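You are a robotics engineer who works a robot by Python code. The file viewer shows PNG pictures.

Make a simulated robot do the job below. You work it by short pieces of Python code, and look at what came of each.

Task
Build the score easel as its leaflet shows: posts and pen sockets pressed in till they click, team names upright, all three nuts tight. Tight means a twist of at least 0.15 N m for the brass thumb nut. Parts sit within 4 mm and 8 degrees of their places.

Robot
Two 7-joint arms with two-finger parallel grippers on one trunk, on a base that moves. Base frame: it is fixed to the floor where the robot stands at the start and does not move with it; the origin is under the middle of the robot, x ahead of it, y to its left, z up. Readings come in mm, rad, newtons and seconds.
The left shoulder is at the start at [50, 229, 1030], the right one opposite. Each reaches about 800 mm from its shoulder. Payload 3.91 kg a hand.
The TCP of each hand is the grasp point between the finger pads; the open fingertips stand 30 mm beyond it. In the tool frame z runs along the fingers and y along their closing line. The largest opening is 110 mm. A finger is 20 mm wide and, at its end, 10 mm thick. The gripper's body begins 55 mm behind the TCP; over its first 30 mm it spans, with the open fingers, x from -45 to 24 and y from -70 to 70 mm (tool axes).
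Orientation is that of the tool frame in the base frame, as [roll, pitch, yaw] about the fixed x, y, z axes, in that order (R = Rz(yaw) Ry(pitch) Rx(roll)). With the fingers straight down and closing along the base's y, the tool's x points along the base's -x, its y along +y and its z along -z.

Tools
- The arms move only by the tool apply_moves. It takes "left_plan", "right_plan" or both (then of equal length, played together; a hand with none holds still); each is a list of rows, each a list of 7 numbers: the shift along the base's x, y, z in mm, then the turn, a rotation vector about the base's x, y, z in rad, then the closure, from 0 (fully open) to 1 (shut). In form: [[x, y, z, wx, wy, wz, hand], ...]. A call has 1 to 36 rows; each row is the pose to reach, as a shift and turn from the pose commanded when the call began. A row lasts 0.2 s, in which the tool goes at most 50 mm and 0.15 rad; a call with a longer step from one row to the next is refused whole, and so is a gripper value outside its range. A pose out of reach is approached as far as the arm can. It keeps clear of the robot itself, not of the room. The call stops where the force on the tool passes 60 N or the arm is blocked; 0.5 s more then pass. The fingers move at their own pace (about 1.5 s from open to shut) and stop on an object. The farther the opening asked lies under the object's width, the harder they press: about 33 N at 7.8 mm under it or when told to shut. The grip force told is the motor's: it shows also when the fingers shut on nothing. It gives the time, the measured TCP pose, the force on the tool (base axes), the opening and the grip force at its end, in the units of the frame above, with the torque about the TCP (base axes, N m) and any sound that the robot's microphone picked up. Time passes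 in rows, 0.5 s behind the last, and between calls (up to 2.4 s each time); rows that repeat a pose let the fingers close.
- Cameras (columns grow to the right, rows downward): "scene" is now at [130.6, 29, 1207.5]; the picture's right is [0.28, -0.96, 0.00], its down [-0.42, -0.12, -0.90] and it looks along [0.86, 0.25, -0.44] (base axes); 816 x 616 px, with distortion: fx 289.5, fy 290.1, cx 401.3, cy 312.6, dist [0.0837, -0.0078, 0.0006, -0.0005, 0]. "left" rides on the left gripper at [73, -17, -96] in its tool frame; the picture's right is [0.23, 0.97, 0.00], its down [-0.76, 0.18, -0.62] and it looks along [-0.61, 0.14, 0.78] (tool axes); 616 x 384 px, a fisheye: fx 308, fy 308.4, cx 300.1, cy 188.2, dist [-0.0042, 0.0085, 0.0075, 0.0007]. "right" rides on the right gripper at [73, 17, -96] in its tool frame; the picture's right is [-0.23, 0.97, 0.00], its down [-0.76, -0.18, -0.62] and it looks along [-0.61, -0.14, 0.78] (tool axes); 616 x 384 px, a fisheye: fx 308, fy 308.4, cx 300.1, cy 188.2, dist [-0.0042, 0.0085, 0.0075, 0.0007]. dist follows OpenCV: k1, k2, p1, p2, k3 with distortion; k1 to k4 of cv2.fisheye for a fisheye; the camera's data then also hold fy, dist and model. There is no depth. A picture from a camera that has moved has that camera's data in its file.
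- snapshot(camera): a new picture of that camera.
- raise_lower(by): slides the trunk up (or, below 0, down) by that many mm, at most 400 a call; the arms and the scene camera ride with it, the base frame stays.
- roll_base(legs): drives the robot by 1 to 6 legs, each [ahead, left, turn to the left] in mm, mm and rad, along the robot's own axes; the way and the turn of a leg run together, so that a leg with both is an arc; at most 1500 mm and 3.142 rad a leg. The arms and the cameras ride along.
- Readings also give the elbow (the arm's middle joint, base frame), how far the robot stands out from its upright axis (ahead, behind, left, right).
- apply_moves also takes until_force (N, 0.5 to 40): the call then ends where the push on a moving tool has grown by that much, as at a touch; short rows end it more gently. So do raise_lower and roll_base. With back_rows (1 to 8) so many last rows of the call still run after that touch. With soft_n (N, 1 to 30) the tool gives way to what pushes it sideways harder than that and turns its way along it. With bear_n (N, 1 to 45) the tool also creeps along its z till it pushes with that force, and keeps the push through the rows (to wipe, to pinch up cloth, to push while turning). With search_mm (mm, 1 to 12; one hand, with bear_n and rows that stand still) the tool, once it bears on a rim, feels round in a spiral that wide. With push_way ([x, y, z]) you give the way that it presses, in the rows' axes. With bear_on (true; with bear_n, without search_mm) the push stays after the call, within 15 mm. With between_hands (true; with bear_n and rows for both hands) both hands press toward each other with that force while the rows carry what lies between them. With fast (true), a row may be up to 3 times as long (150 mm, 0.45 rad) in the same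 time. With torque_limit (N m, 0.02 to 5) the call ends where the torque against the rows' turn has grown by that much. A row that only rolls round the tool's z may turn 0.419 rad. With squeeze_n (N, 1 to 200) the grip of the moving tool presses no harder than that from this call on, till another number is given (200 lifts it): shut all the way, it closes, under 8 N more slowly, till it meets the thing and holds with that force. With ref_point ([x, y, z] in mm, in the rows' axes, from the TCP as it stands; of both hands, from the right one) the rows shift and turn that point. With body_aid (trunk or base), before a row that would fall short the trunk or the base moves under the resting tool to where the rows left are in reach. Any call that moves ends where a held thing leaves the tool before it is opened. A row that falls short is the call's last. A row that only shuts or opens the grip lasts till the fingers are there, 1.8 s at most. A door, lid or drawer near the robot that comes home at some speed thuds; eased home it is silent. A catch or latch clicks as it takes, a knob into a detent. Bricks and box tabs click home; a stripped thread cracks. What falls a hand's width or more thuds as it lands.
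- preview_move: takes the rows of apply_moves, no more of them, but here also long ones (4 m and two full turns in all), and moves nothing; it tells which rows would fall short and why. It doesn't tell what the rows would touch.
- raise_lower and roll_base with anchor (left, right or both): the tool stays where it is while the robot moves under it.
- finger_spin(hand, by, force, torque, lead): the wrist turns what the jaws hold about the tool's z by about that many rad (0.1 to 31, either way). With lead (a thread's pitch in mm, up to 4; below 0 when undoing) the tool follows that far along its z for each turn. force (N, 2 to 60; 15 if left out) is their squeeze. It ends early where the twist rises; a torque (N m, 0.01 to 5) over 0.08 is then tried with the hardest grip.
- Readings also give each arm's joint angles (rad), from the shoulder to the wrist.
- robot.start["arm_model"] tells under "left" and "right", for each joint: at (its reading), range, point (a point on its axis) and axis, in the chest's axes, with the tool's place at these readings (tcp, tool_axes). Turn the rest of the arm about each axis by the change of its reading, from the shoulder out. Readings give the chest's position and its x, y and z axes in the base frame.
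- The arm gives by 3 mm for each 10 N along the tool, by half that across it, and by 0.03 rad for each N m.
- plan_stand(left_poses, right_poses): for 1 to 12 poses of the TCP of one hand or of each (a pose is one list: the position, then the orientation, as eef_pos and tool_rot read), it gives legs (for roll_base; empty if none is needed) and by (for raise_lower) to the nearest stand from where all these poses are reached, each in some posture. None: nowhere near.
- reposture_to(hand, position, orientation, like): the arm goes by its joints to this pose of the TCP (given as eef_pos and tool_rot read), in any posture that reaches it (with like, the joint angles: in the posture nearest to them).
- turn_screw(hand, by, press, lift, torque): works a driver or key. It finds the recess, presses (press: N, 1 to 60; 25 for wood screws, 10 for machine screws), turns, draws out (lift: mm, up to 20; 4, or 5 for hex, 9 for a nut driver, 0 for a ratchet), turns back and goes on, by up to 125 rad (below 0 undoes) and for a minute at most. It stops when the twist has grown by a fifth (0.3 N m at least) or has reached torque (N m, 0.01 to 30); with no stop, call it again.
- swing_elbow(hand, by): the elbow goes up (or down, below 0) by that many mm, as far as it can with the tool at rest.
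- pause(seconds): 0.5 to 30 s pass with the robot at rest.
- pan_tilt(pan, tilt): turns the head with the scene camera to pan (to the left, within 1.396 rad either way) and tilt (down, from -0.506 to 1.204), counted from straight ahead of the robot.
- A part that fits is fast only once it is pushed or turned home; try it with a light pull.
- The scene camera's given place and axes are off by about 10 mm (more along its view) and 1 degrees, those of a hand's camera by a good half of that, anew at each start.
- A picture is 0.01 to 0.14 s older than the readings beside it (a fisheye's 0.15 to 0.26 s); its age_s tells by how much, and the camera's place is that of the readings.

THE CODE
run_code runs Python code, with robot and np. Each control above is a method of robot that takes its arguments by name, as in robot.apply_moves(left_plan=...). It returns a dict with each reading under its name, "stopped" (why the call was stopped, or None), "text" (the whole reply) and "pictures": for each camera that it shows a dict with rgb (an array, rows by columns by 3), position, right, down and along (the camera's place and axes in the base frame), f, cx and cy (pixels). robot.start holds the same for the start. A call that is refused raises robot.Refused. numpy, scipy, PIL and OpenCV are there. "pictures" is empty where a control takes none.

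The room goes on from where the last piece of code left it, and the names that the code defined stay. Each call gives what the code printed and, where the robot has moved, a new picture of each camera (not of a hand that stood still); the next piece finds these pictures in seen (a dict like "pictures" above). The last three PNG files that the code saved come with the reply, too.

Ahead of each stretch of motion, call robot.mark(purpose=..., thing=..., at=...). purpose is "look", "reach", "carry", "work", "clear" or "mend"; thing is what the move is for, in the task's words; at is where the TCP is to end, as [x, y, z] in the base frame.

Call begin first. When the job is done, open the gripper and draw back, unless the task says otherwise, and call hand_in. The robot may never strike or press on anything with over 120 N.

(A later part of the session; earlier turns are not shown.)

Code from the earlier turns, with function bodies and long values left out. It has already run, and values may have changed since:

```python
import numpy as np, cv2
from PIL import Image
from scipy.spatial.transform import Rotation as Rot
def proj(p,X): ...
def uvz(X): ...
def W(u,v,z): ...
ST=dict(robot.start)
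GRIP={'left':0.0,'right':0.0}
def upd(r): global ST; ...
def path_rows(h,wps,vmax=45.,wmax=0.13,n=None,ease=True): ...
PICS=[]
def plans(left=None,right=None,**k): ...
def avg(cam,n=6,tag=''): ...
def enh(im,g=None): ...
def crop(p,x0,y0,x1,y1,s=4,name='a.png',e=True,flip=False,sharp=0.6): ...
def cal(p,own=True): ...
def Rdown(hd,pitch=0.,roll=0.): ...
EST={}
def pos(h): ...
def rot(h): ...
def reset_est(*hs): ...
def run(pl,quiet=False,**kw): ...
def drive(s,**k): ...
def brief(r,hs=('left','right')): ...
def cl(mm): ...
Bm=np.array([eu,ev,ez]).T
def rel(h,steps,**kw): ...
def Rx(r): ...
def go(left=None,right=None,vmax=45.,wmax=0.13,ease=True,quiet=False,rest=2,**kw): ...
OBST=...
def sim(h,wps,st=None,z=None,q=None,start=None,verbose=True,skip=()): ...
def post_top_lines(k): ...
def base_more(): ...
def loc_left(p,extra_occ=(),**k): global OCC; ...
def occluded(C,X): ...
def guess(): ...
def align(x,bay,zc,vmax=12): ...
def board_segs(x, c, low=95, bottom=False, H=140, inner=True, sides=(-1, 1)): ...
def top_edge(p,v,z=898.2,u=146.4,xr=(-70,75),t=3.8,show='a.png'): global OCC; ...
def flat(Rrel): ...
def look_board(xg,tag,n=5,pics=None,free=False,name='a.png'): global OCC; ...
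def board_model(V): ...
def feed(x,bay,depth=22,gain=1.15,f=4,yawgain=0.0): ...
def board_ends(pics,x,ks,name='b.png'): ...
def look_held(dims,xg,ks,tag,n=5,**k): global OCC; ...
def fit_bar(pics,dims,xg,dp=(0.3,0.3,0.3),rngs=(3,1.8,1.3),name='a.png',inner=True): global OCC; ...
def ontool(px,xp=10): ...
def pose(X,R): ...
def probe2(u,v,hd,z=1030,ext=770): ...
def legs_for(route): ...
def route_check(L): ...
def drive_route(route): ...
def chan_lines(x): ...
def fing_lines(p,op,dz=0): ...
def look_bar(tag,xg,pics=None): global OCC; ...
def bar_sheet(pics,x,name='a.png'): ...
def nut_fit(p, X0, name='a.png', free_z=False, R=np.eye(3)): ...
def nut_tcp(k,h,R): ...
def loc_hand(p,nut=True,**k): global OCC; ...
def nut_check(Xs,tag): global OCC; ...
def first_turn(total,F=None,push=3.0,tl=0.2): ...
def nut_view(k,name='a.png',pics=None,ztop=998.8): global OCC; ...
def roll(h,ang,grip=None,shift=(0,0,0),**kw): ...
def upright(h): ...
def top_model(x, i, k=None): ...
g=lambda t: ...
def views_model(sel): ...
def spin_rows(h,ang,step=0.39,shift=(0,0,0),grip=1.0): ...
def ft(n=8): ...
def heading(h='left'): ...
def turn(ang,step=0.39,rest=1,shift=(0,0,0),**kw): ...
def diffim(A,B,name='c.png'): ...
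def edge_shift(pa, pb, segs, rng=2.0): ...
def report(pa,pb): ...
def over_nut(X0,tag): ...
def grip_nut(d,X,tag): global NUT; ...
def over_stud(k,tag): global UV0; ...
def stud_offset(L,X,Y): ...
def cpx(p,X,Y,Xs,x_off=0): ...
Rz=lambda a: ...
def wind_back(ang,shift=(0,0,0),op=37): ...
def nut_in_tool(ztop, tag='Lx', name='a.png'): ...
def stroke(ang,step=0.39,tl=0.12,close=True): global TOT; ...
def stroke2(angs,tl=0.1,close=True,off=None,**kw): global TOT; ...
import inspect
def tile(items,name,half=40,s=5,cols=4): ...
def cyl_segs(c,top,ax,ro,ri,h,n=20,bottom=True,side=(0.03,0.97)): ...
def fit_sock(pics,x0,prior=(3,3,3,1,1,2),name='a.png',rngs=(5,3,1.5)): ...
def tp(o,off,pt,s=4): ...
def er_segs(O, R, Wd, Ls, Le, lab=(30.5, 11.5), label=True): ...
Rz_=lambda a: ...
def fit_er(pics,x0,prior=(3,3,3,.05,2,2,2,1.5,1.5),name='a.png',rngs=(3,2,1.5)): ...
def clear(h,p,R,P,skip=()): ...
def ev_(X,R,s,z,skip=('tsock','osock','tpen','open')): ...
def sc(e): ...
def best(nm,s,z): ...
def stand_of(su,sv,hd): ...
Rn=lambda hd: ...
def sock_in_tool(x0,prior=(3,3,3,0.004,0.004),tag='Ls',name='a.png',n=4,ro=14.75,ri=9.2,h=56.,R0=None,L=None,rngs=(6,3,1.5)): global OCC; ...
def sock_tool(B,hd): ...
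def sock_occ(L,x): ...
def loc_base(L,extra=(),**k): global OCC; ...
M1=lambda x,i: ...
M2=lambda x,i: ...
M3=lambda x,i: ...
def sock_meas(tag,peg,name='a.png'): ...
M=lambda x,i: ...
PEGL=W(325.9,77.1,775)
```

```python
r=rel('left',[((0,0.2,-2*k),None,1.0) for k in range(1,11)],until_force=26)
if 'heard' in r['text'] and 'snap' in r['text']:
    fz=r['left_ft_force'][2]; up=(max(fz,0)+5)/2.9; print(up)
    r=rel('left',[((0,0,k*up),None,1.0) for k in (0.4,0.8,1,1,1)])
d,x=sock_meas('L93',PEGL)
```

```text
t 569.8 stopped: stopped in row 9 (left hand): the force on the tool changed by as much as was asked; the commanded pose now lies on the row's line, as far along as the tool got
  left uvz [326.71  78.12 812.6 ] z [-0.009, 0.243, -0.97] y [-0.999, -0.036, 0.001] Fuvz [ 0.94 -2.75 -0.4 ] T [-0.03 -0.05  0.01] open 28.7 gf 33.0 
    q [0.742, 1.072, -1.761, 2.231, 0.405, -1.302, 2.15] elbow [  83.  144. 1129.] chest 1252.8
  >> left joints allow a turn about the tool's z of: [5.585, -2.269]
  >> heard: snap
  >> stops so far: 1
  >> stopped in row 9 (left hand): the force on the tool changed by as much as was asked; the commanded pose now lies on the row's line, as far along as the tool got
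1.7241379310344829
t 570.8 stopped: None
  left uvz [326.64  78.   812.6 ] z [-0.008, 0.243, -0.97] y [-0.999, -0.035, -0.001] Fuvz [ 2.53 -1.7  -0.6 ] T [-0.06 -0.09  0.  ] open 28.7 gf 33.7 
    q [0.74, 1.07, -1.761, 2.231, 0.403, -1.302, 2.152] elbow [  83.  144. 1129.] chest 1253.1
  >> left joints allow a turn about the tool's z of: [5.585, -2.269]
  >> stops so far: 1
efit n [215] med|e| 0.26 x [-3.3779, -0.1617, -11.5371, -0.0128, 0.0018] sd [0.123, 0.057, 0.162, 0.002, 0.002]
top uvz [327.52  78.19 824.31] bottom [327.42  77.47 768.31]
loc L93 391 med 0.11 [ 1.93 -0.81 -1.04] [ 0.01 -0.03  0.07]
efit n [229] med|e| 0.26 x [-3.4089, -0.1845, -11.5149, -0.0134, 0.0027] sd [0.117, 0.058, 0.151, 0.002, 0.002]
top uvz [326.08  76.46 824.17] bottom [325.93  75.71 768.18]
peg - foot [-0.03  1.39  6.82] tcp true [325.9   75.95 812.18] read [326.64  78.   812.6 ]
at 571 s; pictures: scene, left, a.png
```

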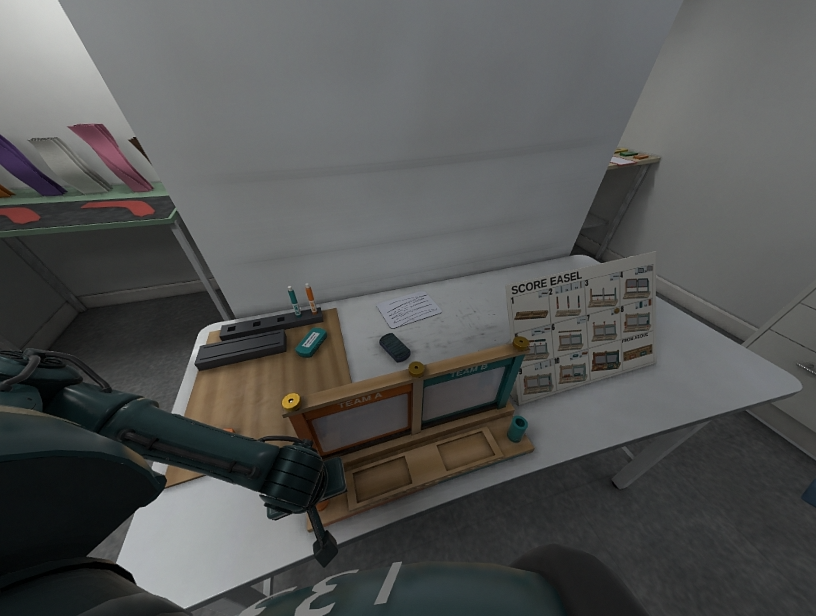

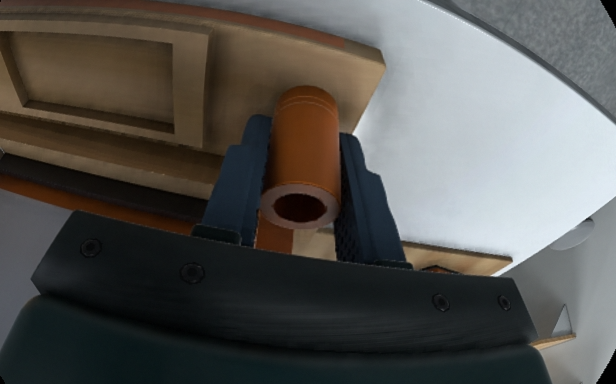

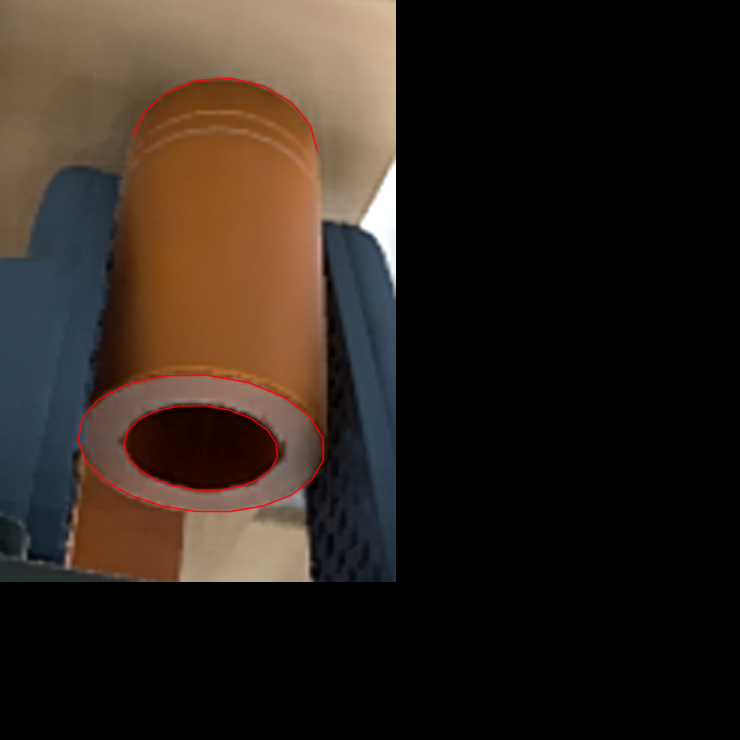

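```python
r=rel('left',[((0,0,k),None,1.0) for k in (1.2,2.2,2.2,2.2)])
```

```text
t 571.7 stopped: None
  left uvz [326.31  80.39 813.  ] z [-0.006, 0.243, -0.97] y [-0.999, -0.037, -0.003] Fuvz [ 2.85 -1.   -6.5 ] T [-0.03 -0.11  0.  ] open 28.7 gf 33.1 
    q [0.74, 1.075, -1.759, 2.231, 0.403, -1.297, 2.149] elbow [  79.  146. 1128.] chest 1253.1
  >> left joints allow a turn about the tool's z of: [5.585, -2.269]
  >> stops so far: 1
at 572 s; pictures: scene
```

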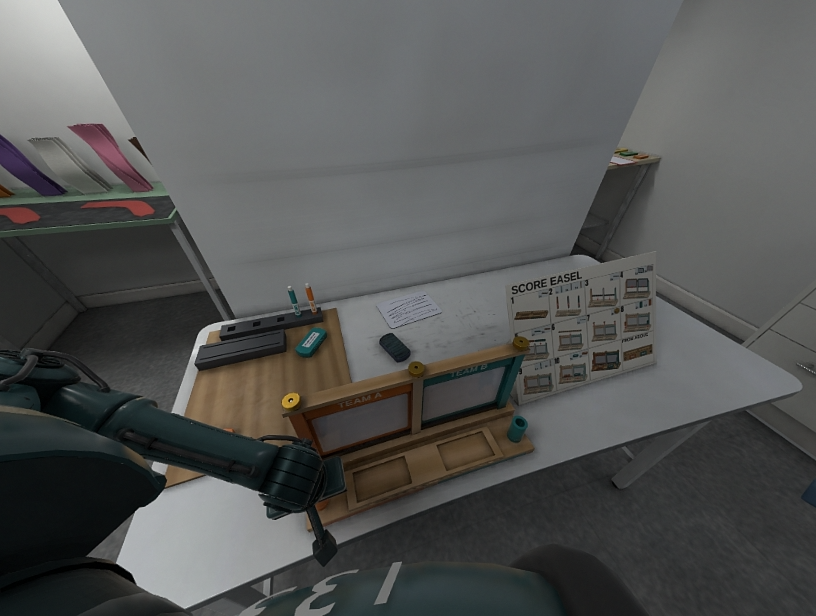

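```python
X=W(325,624,840); out=[]
for i,p in enumerate(PICS):
    try:
        c=cal(p); uv=np.ravel(proj(c,X)); d=X-c['position']; H,Wd=p['rgb'].shape[:2]
        if d@c['along']>0.3*np.linalg.norm(d) and 30<uv[0]<Wd-30 and 20<uv[1]<(H-20 if p['cam']=='scene' else 225): out.append((round(np.linalg.norm(d)),i,p['tag'],uv.round().astype(int).tolist()))
    except Exception as e: pass
out.sort(); print(out[:16])
tile([(PICS[o[1]],X) for o in out[:12]],'a.png',half=80,s=2.5)
```

```text
[(584, 188, 'Lx', [43, 220]), (585, 187, 'Lx', [44, 218]), (588, 184, 'L65', [47, 218]), (592, 48, 'L19', [517, 154]), (592, 178, 'L63', [49, 214]), (592, 181, 'L64', [48, 215]), (612, 177, 'L62', [60, 201]), (635, 96, 'Li', [584, 85]), (820, 19, 'S6', [433, 253]), (820, 75, 'S20', [357, 273]), (820, 78, 'S21', [357, 273]), (820, 81, 'Sf', [357, 273]), (820, 84, 'Sg', [357, 273]), (820, 87, 'Sh', [357, 273]), (820, 91, 'S22', [357, 274]), (820, 94, 'Si', [357, 273])]
at 572 s; pictures: a.png
```

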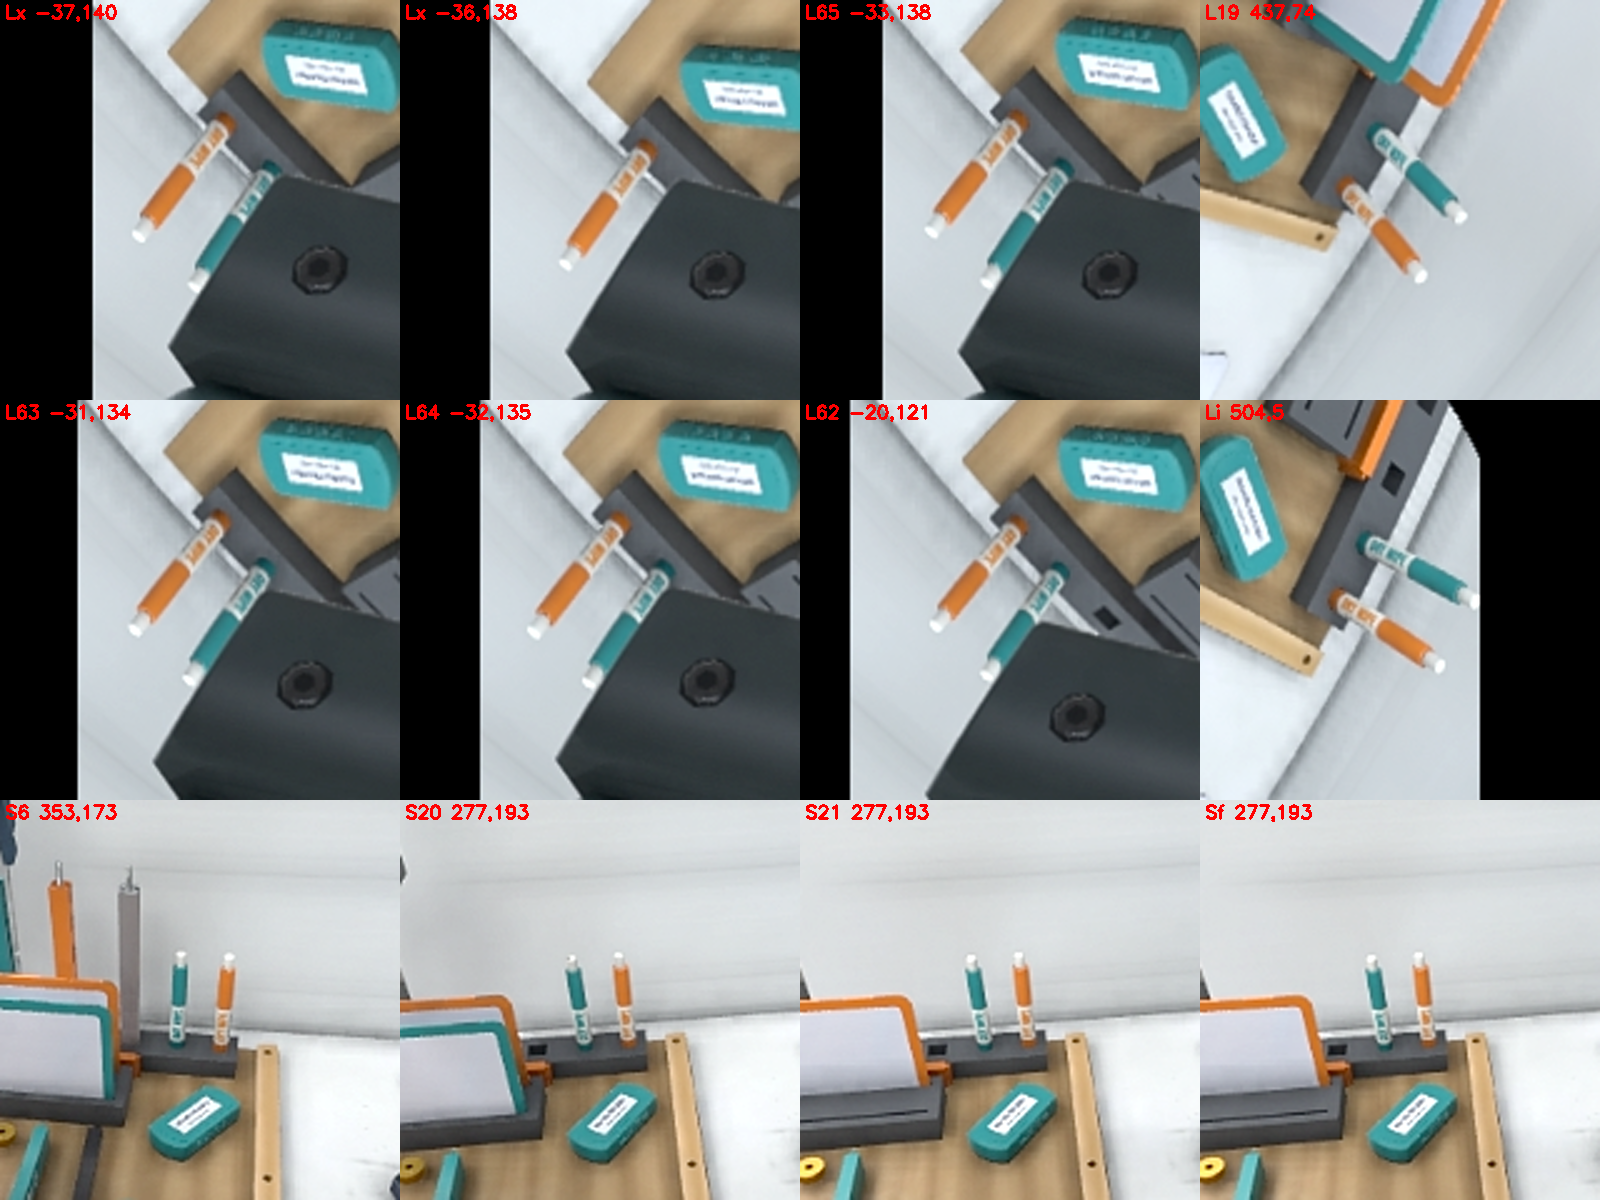

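```python
OBST['osock']=(W(325.9,77,775),W(325.9,77,815),15)
def row_(s,z,items): return ' '.join('%s:%s'%(k,(lambda v:'--' if v is None else '%.2f(%d)/%d'%(v[0],v[1],v[2][0]))(ev_(X,R,s,z))) for k,X,R in items)
for pp in (20,28):
  for su,sv in ((230,-40),(260,-40),(230,-20),(260,-20),(290,-20)):
    for z in (1190,1250):
        s=stand_of(su,sv,53.5)
        print(pp,su,sv,np.round(s).tolist(),z,row_(s,z,[('tPen',W(300,624,858),Rdown(85,pp)),('oPen',W(350.5,625,858),Rdown(85,pp)),('penRh',W(742,78,935),Rdown(75,pp)),('penR',W(742,78,876),Rdown(75,pp)),('tEr',W(330,503.6,793),Rdown(54,0))]))
for su,sv in ((230,-190),(260,-190),(230,-220),(260,-220),(290,-220)):
    for z in (1190,1250):
        s=stand_of(su,sv,53.5)
        print('B',su,sv,np.round(s).tolist(),z,row_(s,z,[('penLh',W(326,77,935),Rdown(90,22)),('oEr',W(101,268,793),Rdown(164,0)),('oEr2',W(101,268,793),Rdown(-16,0)),('recL',W(444,77,808),Rdown(180,0)),('recL2',W(444,77,808),Rdown(0,0)),('recR',W(624,78,808),Rdown(0,0))]))
```

```text
20 230 -40 [384.0, -216.0, 54.0] 1190 tPen:-- oPen:-- penRh:0.24(2)/57 penR:0.23(2)/38 tEr:0.62(4)/97
20 230 -40 [384.0, -216.0, 54.0] 1250 tPen:-- oPen:-- penRh:0.23(2)/57 penR:0.21(2)/44 tEr:--
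20 260 -40 [414.0, -216.0, 54.0] 1190 tPen:-- oPen:-- penRh:0.31(2)/57 penR:0.31(2)/44 tEr:0.68(4)/92
20 260 -40 [414.0, -216.0, 54.0] 1250 tPen:-- oPen:-- penRh:0.31(2)/57 penR:0.30(2)/44 tEr:0.24(4)/87
20 230 -20 [384.0, -196.0, 54.0] 1190 tPen:0.43(4)/106 oPen:0.18(4)/89 penRh:0.21(2)/57 penR:0.20(2)/38 tEr:0.82(4)/114
20 230 -20 [384.0, -196.0, 54.0] 1250 tPen:-- oPen:-- penRh:0.20(2)/57 penR:0.18(2)/42 tEr:0.54(4)/122
20 260 -20 [414.0, -196.0, 54.0] 1190 tPen:0.48(4)/99 oPen:0.36(4)/86 penRh:0.28(2)/57 penR:0.28(2)/44 tEr:0.85(6)/105
20 260 -20 [414.0, -196.0, 54.0] 1250 tPen:-- oPen:-- penRh:0.28(2)/57 penR:0.27(2)/44 tEr:0.60(4)/119
20 290 -20 [444.0, -196.0, 54.0] 1190 tPen:0.49(4)/91 oPen:0.43(4)/82 penRh:0.34(2)/57 penR:0.34(2)/44 tEr:0.86(6)/97
20 290 -20 [444.0, -196.0, 54.0] 1250 tPen:-- oPen:-- penRh:0.34(2)/57 penR:0.34(2)/44 tEr:0.64(4)/114
28 230 -40 [384.0, -216.0, 54.0] 1190 tPen:0.46(4)/98 oPen:0.26(4)/86 penRh:0.21(2)/67 penR:0.21(2)/34 tEr:0.62(4)/97
28 230 -40 [384.0, -216.0, 54.0] 1250 tPen:-- oPen:-- penRh:0.21(2)/67 penR:0.19(2)/40 tEr:--
28 260 -40 [414.0, -216.0, 54.0] 1190 tPen:0.50(4)/91 oPen:0.39(4)/76 penRh:0.28(2)/67 penR:0.28(2)/43 tEr:0.68(4)/92
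28 260 -40 [414.0, -216.0, 54.0] 1250 tPen:-- oPen:-- penRh:0.28(2)/67 penR:0.28(2)/44 tEr:0.24(4)/87
28 230 -20 [384.0, -196.0, 54.0] 1190 tPen:0.72(4)/117 oPen:0.62(4)/101 penRh:0.17(2)/67 penR:0.17(2)/27 tEr:0.82(4)/114
28 230 -20 [384.0, -196.0, 54.0] 1250 tPen:0.45(4)/132 oPen:0.23(4)/119 penRh:0.17(2)/67 penR:0.16(2)/32 tEr:0.54(4)/122
28 260 -20 [414.0, -196.0, 54.0] 1190 tPen:0.74(4)/106 oPen:0.68(4)/93 penRh:0.24(2)/67 penR:0.24(2)/42 tEr:0.85(6)/105
28 260 -20 [414.0, -196.0, 54.0] 1250 tPen:0.49(4)/126 oPen:0.38(4)/113 penRh:0.24(2)/67 penR:0.25(2)/42 tEr:0.60(4)/119
28 290 -20 [444.0, -196.0, 54.0] 1190 tPen:0.75(4)/98 oPen:0.72(4)/88 penRh:0.30(2)/67 penR:0.30(2)/52 tEr:0.86(6)/97
28 290 -20 [444.0, -196.0, 54.0] 1250 tPen:0.50(4)/117 oPen:0.45(4)/108 penRh:0.30(2)/67 penR:0.31(2)/52 tEr:0.64(4)/114
B 230 -190 [384.0, -366.0, 54.0] 1190 penLh:0.02(4)/58 oEr:1.01(6)/154 oEr2:1.00(6)/181 recL:0.15(6)/8 recL2:0.63(4)/8 recR:0.71(2)/8
B 230 -190 [384.0, -366.0, 54.0] 1250 penLh:0.11(4)/58 oEr:1.03(4)/154 oEr2:1.03(4)/179 recL:0.26(6)/8 recL2:0.78(4)/8 recR:0.65(2)/8
B 260 -190 [414.0, -366.0, 54.0] 1190 penLh:-0.02(4)/58 oEr:1.02(6)/154 oEr2:1.02(6)/177 recL:0.18(6)/8 recL2:0.57(4)/8 recR:0.76(6)/8
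B 260 -190 [414.0, -366.0, 54.0] 1250 penLh:0.08(4)/58 oEr:0.97(4)/154 oEr2:0.97(4)/174 recL:0.29(6)/8 recL2:0.71(4)/8 recR:0.75(2)/8
B 230 -220 [384.0, -396.0, 54.0] 1190 penLh:0.11(4)/58 oEr:0.96(6)/154 oEr2:0.96(6)/177 recL:0.20(6)/8 recL2:0.73(4)/8 recR:0.71(2)/8
B 230 -220 [384.0, -396.0, 54.0] 1250 penLh:0.20(4)/58 oEr:0.83(4)/154 oEr2:0.83(4)/172 recL:0.30(6)/8 recL2:0.85(6)/8 recR:0.64(2)/8
B 260 -220 [414.0, -396.0, 54.0] 1190 penLh:0.08(4)/58 oEr:0.97(6)/154 oEr2:0.96(6)/171 recL:0.23(6)/8 recL2:0.66(4)/8 recR:0.76(6)/8
B 260 -220 [414.0, -396.0, 54.0] 1250 penLh:0.17(4)/58 oEr:0.75(4)/154 oEr2:0.75(4)/165 recL:0.32(6)/8 recL2:0.80(4)/8 recR:0.75(2)/8
B 290 -220 [444.0, -396.0, 54.0] 1190 penLh:0.05(4)/58 oEr:0.90(4)/154 oEr2:0.90(4)/164 recL:0.24(6)/8 recL2:0.61(4)/8 recR:0.77(6)/8
B 290 -220 [444.0, -396.0, 54.0] 1250 penLh:0.15(4)/58 oEr:0.66(4)/154 oEr2:0.66(4)/155 recL:0.34(6)/8 recL2:0.75(4)/8 recR:0.81(6)/8
at 572 s; pictures: none, as the robot has not moved
```

```python
robot.mark(purpose='clear',thing='orange pen socket',at=[float(v) for v in W(205,300,930)])
r=rel('left',[((0,0,-2.2),None,1.0),((0,0,-2.2),None,cl(46))]); reset_est('left')
SF=(440,-196,53.5); SBk=(392,-425,53.5); PP=28
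p0=pos('left')
wl=[(p0+Bm@[0,-4,50],Rdown(92,10),cl(46)),(W(268,72,860),Rdown(92,8),cl(46)),(W(218,125,866),Rdown(90,10),cl(40)),(W(205,300,930),Rdown(88,22),cl(38))]
q=sim('left',wl,skip=('osock',))
pl=plans(wl,vmax=38); print(len(pl['left_plan'])); print(robot.preview_move(**pl)['text'])
route_check(legs_for([SF]))
```

```text
t 572.4 stopped: None
  left uvz [325.25  80.11 812.7 ] z [-0.008, 0.242, -0.97] y [-0.999, -0.037, -0.002] Fuvz [-0.23 -0.68 -0.9 ] T [-0.01  0.02  0.01] open 45.9 gf 0.1 
    q [0.738, 1.079, -1.759, 2.231, 0.403, -1.295, 2.147] elbow [  80.  147. 1127.] chest 1253.2
  >> left joints allow a turn about the tool's z of: [5.585, -2.269]
  >> stops so far: 1
  at [325.  76. 863.] q [ 0.83  1.17 -1.71  2.37  0.59 -1.34  2.08] elbow [  65.  147. 1157.] err 0.000
  at [268.  72. 860.] q [ 0.78  1.38 -1.76  2.41  0.53 -1.17  2.  ] elbow [  18.  121. 1195.] err 0.000
  at [218. 125. 866.] q [ 0.81  1.59 -1.74  2.33  0.62 -0.96  1.75] elbow [ -17.   91. 1241.] err 0.000
  at [205. 300. 930.] q [ 0.99  1.62 -1.53  2.01  0.93 -0.92  1.27] elbow [ -19.   88. 1252.] err 0.000
  margin (np.float64(0.1), 4) maxerr 0.000 {'fore': (45, 'bar', [325.0, 79.0, 829.0]), 'wrist': (29, 'bar', [325.0, 76.0, 863.0]), 'body': (12, 'bar', [216.0, 147.0, 874.0]), 'cam': (53, 'bar', [208.0, 256.0, 914.0])}
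11
every row is in reach
[ 394. -260.] 54 leg 464 L [337.  96.] R [ 848. -150.]
[ 406. -244.] 54 leg 462 L [348. 112.] R [ 859. -134.]
[ 417. -228.] 54 leg 460 L [360. 128.] R [ 870. -118.]
[ 429. -212.] 54 leg 460 L [371. 144.] R [ 882. -102.]
[ 440. -196.] 54 leg 460 L [382. 160.] R [893. -86.]
at 572 s; pictures: scene, left
```

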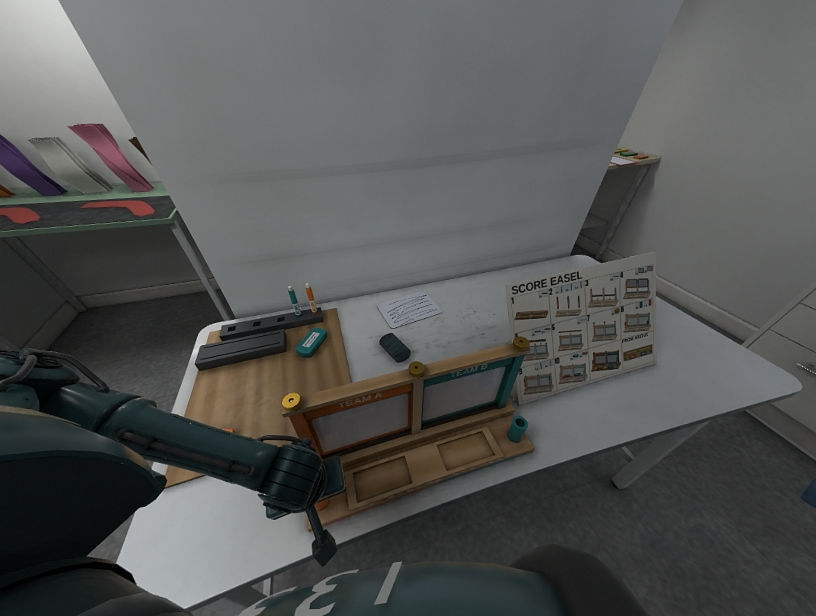

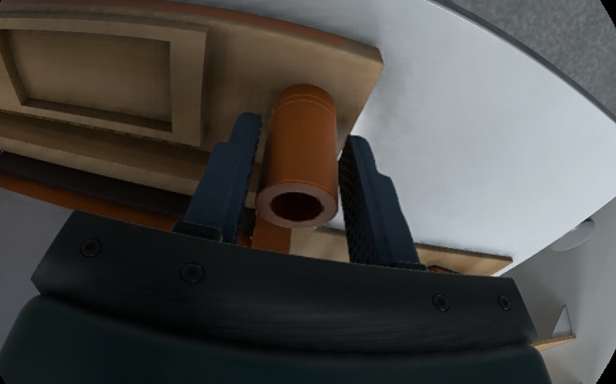

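```python
def seg_rows(h,segs,wmax=0.13,rest=2):
    """segs: list of (waypoints, vmax); each ends exactly on its last waypoint, so that corners near things are not cut"""
    p0,R0=pos(h),rot(h); keep_=EST.get(h); g0=GRIP[h]; rows=[]; p,R=p0,R0
    try:
        for wps,vm in segs:
            EST[h]=(p,R); rr=path_rows(h,wps,vmax=vm,wmax=wmax)
            for r_ in rr:
                P=p+r_[:3]; Q=Rot.from_rotvec(r_[3:6]).as_matrix()@R
                rows.append([float(v) for v in np.r_[P-p0,Rot.from_matrix(Q@R0.T).as_rotvec(),r_[6]]])
            p,R=P,Q; GRIP[h]=rows[-1][6]
    finally:
        GRIP[h]=g0
        if keep_ is None: EST.pop(h,None)
        else: EST[h]=keep_
    return rows+[rows[-1]]*min(rest,36-len(rows))
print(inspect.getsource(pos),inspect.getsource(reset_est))
s1=[(p0+Bm@[0,-4,52],Rdown(92,11),cl(46))]
s2=[(W(262,66,862),Rdown(92,8),cl(46)),(W(203,120,866),Rdown(90,10),cl(40)),(W(190,280,905),Rdown(88,20),cl(38)),(W(225,420,930),Rdown(86,PP),cl(38))]
sim('left',s1+s2,skip=('osock',))
rows=seg_rows('left',[(s1,20),(s2,44)],rest=0); print(len(rows)); pv=robot.preview_move(left_plan=rows)['text']; print(pv)
if pv.startswith('every'):
    r=run({'left_plan':rows})
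    robot.mark(purpose='reach',thing='teal pen',at=[float(v) for v in W(300,624,862)])
    r=drive(SF); brief(r)
```

```text
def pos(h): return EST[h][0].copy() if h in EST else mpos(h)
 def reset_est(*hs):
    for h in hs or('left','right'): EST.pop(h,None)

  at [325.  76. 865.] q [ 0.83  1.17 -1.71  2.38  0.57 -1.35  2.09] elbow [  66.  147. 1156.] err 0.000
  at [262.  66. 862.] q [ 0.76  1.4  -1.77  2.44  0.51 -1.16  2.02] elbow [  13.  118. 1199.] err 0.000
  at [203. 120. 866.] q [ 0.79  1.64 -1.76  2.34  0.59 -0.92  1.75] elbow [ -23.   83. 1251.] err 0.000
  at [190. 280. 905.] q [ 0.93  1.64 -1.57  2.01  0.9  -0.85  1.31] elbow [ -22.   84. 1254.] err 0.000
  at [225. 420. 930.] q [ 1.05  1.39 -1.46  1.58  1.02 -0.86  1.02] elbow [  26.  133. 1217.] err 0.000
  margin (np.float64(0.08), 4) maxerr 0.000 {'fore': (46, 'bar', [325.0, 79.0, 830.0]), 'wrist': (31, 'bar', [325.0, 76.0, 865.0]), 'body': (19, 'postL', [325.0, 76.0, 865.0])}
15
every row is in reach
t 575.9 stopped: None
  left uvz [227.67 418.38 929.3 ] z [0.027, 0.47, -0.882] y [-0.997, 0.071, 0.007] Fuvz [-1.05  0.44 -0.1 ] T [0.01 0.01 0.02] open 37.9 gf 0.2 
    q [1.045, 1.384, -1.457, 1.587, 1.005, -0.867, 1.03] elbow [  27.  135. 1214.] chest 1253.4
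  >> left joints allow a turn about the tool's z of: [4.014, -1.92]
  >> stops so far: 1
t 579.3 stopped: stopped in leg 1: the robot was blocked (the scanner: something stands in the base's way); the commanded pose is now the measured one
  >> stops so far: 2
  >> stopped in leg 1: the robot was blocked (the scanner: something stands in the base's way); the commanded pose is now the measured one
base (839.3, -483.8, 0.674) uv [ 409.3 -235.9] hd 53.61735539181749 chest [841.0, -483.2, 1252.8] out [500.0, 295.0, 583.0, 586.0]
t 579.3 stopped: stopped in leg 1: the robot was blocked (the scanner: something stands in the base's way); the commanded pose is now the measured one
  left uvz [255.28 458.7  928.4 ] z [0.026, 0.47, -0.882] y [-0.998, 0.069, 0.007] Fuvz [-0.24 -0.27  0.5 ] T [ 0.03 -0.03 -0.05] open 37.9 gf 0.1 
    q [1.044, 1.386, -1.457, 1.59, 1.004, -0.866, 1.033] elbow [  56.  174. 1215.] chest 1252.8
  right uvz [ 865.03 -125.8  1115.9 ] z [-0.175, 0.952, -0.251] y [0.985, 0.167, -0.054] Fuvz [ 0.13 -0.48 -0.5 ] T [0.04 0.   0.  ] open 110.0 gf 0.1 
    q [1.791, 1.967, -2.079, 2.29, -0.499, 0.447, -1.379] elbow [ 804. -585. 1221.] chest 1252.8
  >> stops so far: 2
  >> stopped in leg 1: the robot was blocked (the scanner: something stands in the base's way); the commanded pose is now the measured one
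at 579 s; pictures: scene, right, left
```

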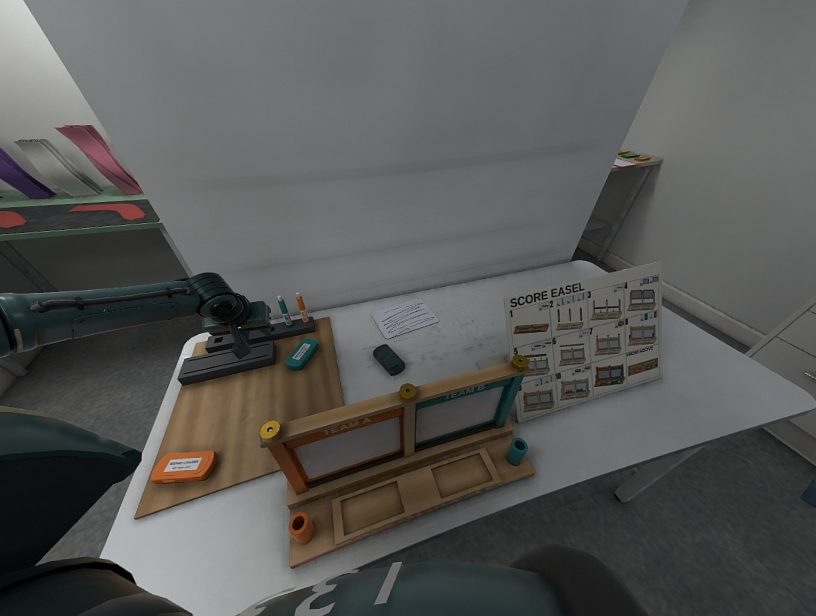

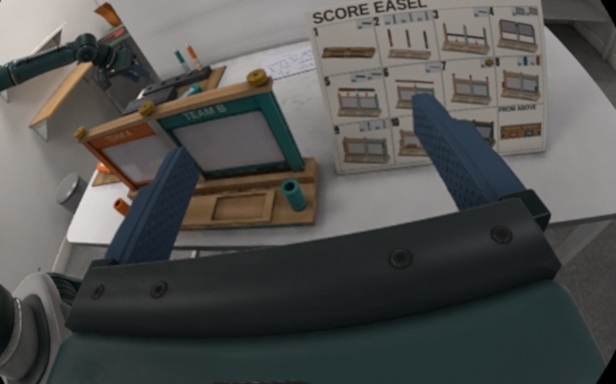

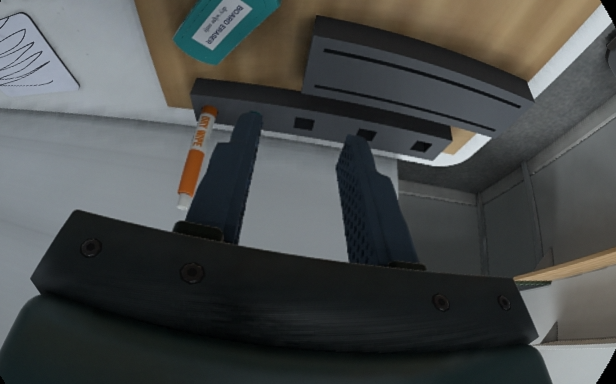

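```python
last=None
for i,p in enumerate(PICS):
    if p['cam']=='scene':
        k=uvz(p['position']).round()
        if last is None or np.linalg.norm(k-last)>12: print(i,p['tag'],k); last=k
S=avg('scene',4,'S81'); print(uvz(S['position']).round(), ST['stopped in leg 1'])
Rr=avg('right',4,'R81')
c_=[p for p in PICS if p['cam']=='left' and p['tag']=='Lx']
print(len(c_))
ims=[enh(p['rgb']) for p in (c_[-1],c_[-2],Rr,g('L65'))]
Image.fromarray(np.vstack([np.hstack(ims[:2]),np.hstack(ims[2:])])).resize((1848,1152),Image.BICUBIC).save('a.png')
```

```text
0 start [-408.   76. 1208.]
3 S1 [-402.  -12. 1198.]
4 S2 [-408.   67. 1193.]
5 drive1 [-219. -454. 1193.]
8 S3 [ 645. -228. 1188.]
14 S4 [ 587. -265. 1143.]
15 S5 [ 351.  -73. 1278.]
24 S8 [ 548. -174. 1284.]
34 S11 [ 402.  -75. 1285.]
44 S14 [ 377. -212. 1287.]
49 S15 [ 425. -100. 1355.]
75 S20 [ 382.  -68. 1284.]
115 S27 [-186.   19. 1287.]
125 S29 [ 427. -160. 1290.]
205 S80 [ 428. -159. 1402.]
[ 456. -120. 1406.] the robot was blocked (the scanner: something stands in the base's way); the commanded pose is now the measured one
6
at 579 s; pictures: a.png
```

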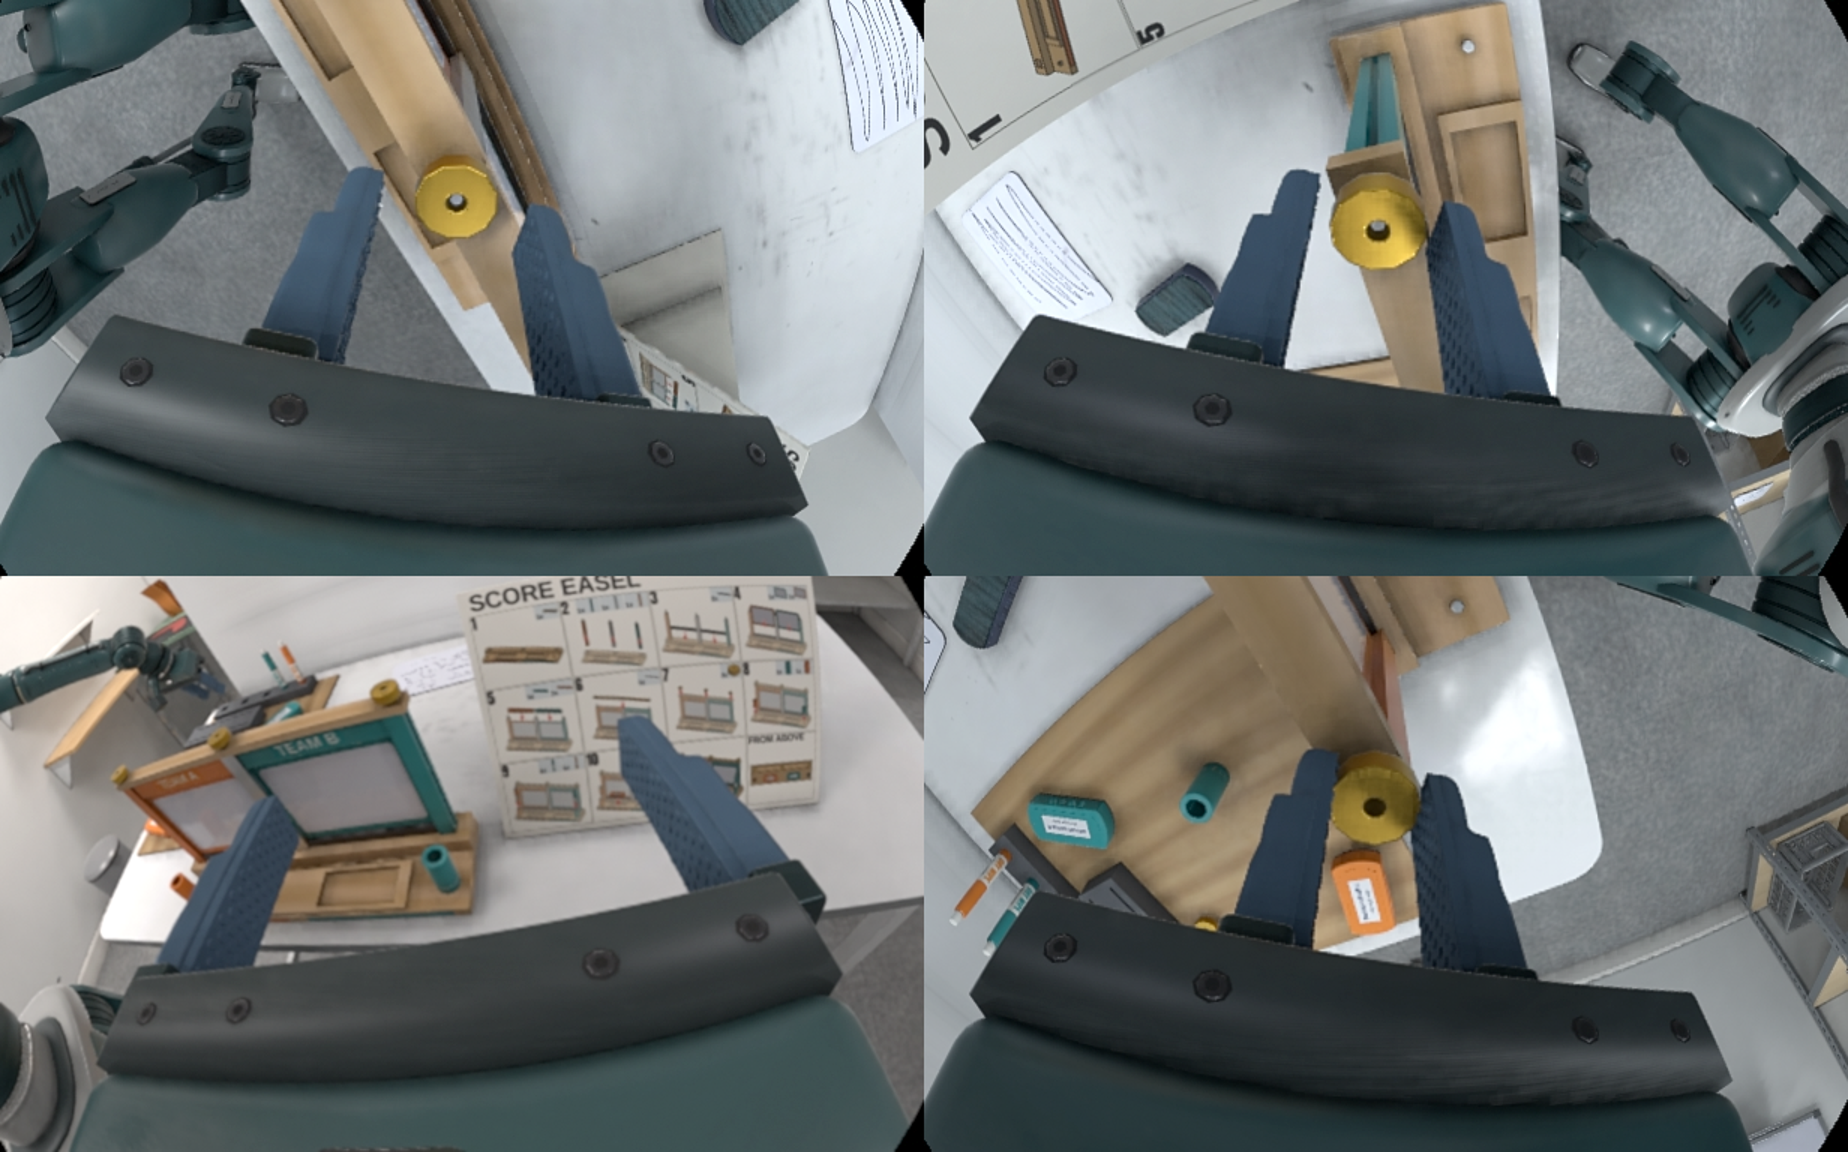

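```python
s=(409.3,-235.9,53.6)
for pp in (28,34,40):
    for z in (1110,1140,1170,1200):
        print(pp,z,row_(s,z,[('tPen',W(300,624,860),Rdown(85,pp)),('oPen',W(350.5,625,860),Rdown(82,pp)),('oPenUp',W(350.5,625,900),Rdown(82,pp)),('penRh',W(742,78,935),Rdown(70,pp)),('penR',W(742,78,876),Rdown(70,pp)),('tEr',W(330,503.6,793),Rdown(54,0))]))
for su,sv in ((230,-230),(230,-270),(200,-270),(230,-300)):
    for z in (1140,1170):
        s=stand_of(su,sv,53.5)
        print('B',su,sv,np.round(s).tolist(),z,row_(s,z,[('penLh',W(326,77,935),Rdown(90,34)),('penLh2',W(326,77,935),Rdown(125,34)),('oEr',W(101,268,793),Rdown(164,0)),('recL',W(444,77,808),Rdown(180,0)),('recL2',W(444,77,808),Rdown(0,0)),('recR',W(624,78,808),Rdown(0,0))]))
```

```text
28 1110 tPen:0.45(4)/46 oPen:0.31(4)/30 oPenUp:0.41(4)/47 penRh:0.33(2)/66 penR:0.33(2)/44 tEr:0.71(6)/54
28 1140 tPen:0.35(4)/56 oPen:-- oPenUp:0.35(4)/61 penRh:0.33(2)/66 penR:0.33(2)/44 tEr:0.63(4)/62
28 1170 tPen:-- oPen:-- oPenUp:0.19(4)/75 penRh:0.33(2)/66 penR:0.33(2)/44 tEr:0.51(4)/68
28 1200 tPen:-- oPen:-- oPenUp:-- penRh:0.33(2)/66 penR:0.33(2)/47 tEr:0.29(4)/65
34 1110 tPen:0.67(4)/59 oPen:0.59(4)/41 oPenUp:0.66(4)/56 penRh:0.30(2)/73 penR:0.31(2)/42 tEr:0.71(6)/54
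34 1140 tPen:0.60(4)/67 oPen:0.52(4)/51 oPenUp:0.61(4)/69 penRh:0.31(2)/73 penR:0.31(2)/41 tEr:0.63(4)/62
34 1170 tPen:0.50(4)/74 oPen:0.39(4)/59 oPenUp:0.55(4)/80 penRh:0.31(2)/73 penR:0.31(2)/42 tEr:0.51(4)/68
34 1200 tPen:0.33(4)/81 oPen:-- oPenUp:0.44(4)/91 penRh:0.31(2)/73 penR:0.31(2)/44 tEr:0.29(4)/65
40 1110 tPen:0.81(4)/64 oPen:0.75(4)/47 oPenUp:0.81(4)/61 penRh:0.28(2)/79 penR:0.27(2)/45 tEr:0.71(6)/54
40 1140 tPen:0.75(4)/73 oPen:0.69(4)/56 oPenUp:0.77(4)/73 penRh:0.28(2)/79 penR:0.28(2)/44 tEr:0.63(4)/62
40 1170 tPen:0.67(4)/80 oPen:0.59(4)/65 oPenUp:0.71(4)/82 penRh:0.27(2)/79 penR:0.29(2)/38 tEr:0.51(4)/68
40 1200 tPen:0.55(4)/85 oPen:0.45(4)/73 oPenUp:0.63(4)/94 penRh:0.28(2)/79 penR:0.29(2)/38 tEr:0.29(4)/65
B 230 -230 [384.0, -406.0, 54.0] 1140 penLh:0.00(4)/74 penLh2:0.17(4)/66 oEr:0.86(6)/154 recL:0.13(6)/8 recL2:0.67(4)/8 recR:0.71(6)/8
B 230 -230 [384.0, -406.0, 54.0] 1170 penLh:0.03(4)/74 penLh2:0.20(4)/66 oEr:0.91(6)/154 recL:0.18(6)/8 recL2:0.72(4)/8 recR:0.72(2)/8
B 230 -270 [384.0, -446.0, 54.0] 1140 penLh:0.13(4)/74 penLh2:0.29(4)/66 oEr:0.79(4)/154 recL:0.20(7)/8 recL2:0.73(6)/8 recR:0.71(6)/8
B 230 -270 [384.0, -446.0, 54.0] 1170 penLh:0.16(4)/74 penLh2:0.32(4)/66 oEr:0.70(4)/154 recL:0.25(7)/8 recL2:0.77(6)/8 recR:0.69(2)/8
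B 200 -270 [354.0, -446.0, 54.0] 1140 penLh:0.18(4)/74 penLh2:0.34(6)/66 oEr:0.81(6)/154 recL:0.18(7)/8 recL2:0.74(6)/8 recR:0.60(2)/8
B 200 -270 [354.0, -446.0, 54.0] 1170 penLh:0.20(4)/74 penLh2:0.36(6)/66 oEr:0.76(4)/154 recL:0.24(6)/8 recL2:0.78(6)/8 recR:0.57(2)/8
B 230 -300 [384.0, -476.0, 54.0] 1140 penLh:0.23(4)/74 penLh2:0.35(6)/66 oEr:0.42(4)/147 recL:0.24(7)/8 recL2:0.75(6)/8 recR:0.69(2)/8
B 230 -300 [384.0, -476.0, 54.0] 1170 penLh:0.26(4)/74 penLh2:0.37(6)/66 oEr:0.10(4)/124 recL:0.30(7)/8 recL2:0.78(6)/8 recR:0.65(2)/8
at 579 s; pictures: none, as the robot has not moved
```

```python
L94=avg('left',4,'L94')
r=upd(robot.raise_lower(by=-92)); reset_est(); brief(r,('left',))
PP=35; HPn=88; RPn=Rdown(HPn,PP)
Gp=W(299,572,868)
wl=[(Gp,RPn,cl(38))]
sim('left',wl,skip=('tpen','open'))
r=go(left=wl,rest=3)
L=avg('left',6,'L95'); crop(L,190,40,370,240,s=6,name='a.png')
```

```text
t 581.1 stopped: None
  left uvz [255.44 457.71 838.8 ] z [0.027, 0.471, -0.882] y [-0.997, 0.071, 0.007] Fuvz [ 0.73 -0.01 -0.1 ] T [0.01 0.01 0.  ] open 37.9 gf 0.0 
    q [1.063, 1.389, -1.477, 1.593, 1.005, -0.866, 1.033] elbow [  52.  174. 1125.] chest 1160.2
  >> stops so far: 2
  at [299. 572. 868.] q [ 1.18  1.07 -1.42  1.09  1.04 -0.85  0.84] elbow [ 135.  220. 1100.] err 0.000
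  margin (np.float64(0.99), 4) maxerr 0.000 {}
t 582.4 stopped: None
  left uvz [298.59 573.32 868.1 ] z [0.019, 0.573, -0.82] y [-0.999, 0.037, 0.002] Fuvz [-0.7 -0.5  0.3] T [0.01 0.04 0.01] open 37.9 gf 0.0 
    q [1.157, 1.075, -1.379, 1.089, 1.03, -0.859, 0.82] elbow [ 135.  222. 1096.] chest 1160.3
  >> left joints allow a turn about the tool's z of: [3.84, -2.269]
  >> stops so far: 2
at 582 s; pictures: scene, right, left, a.png
```

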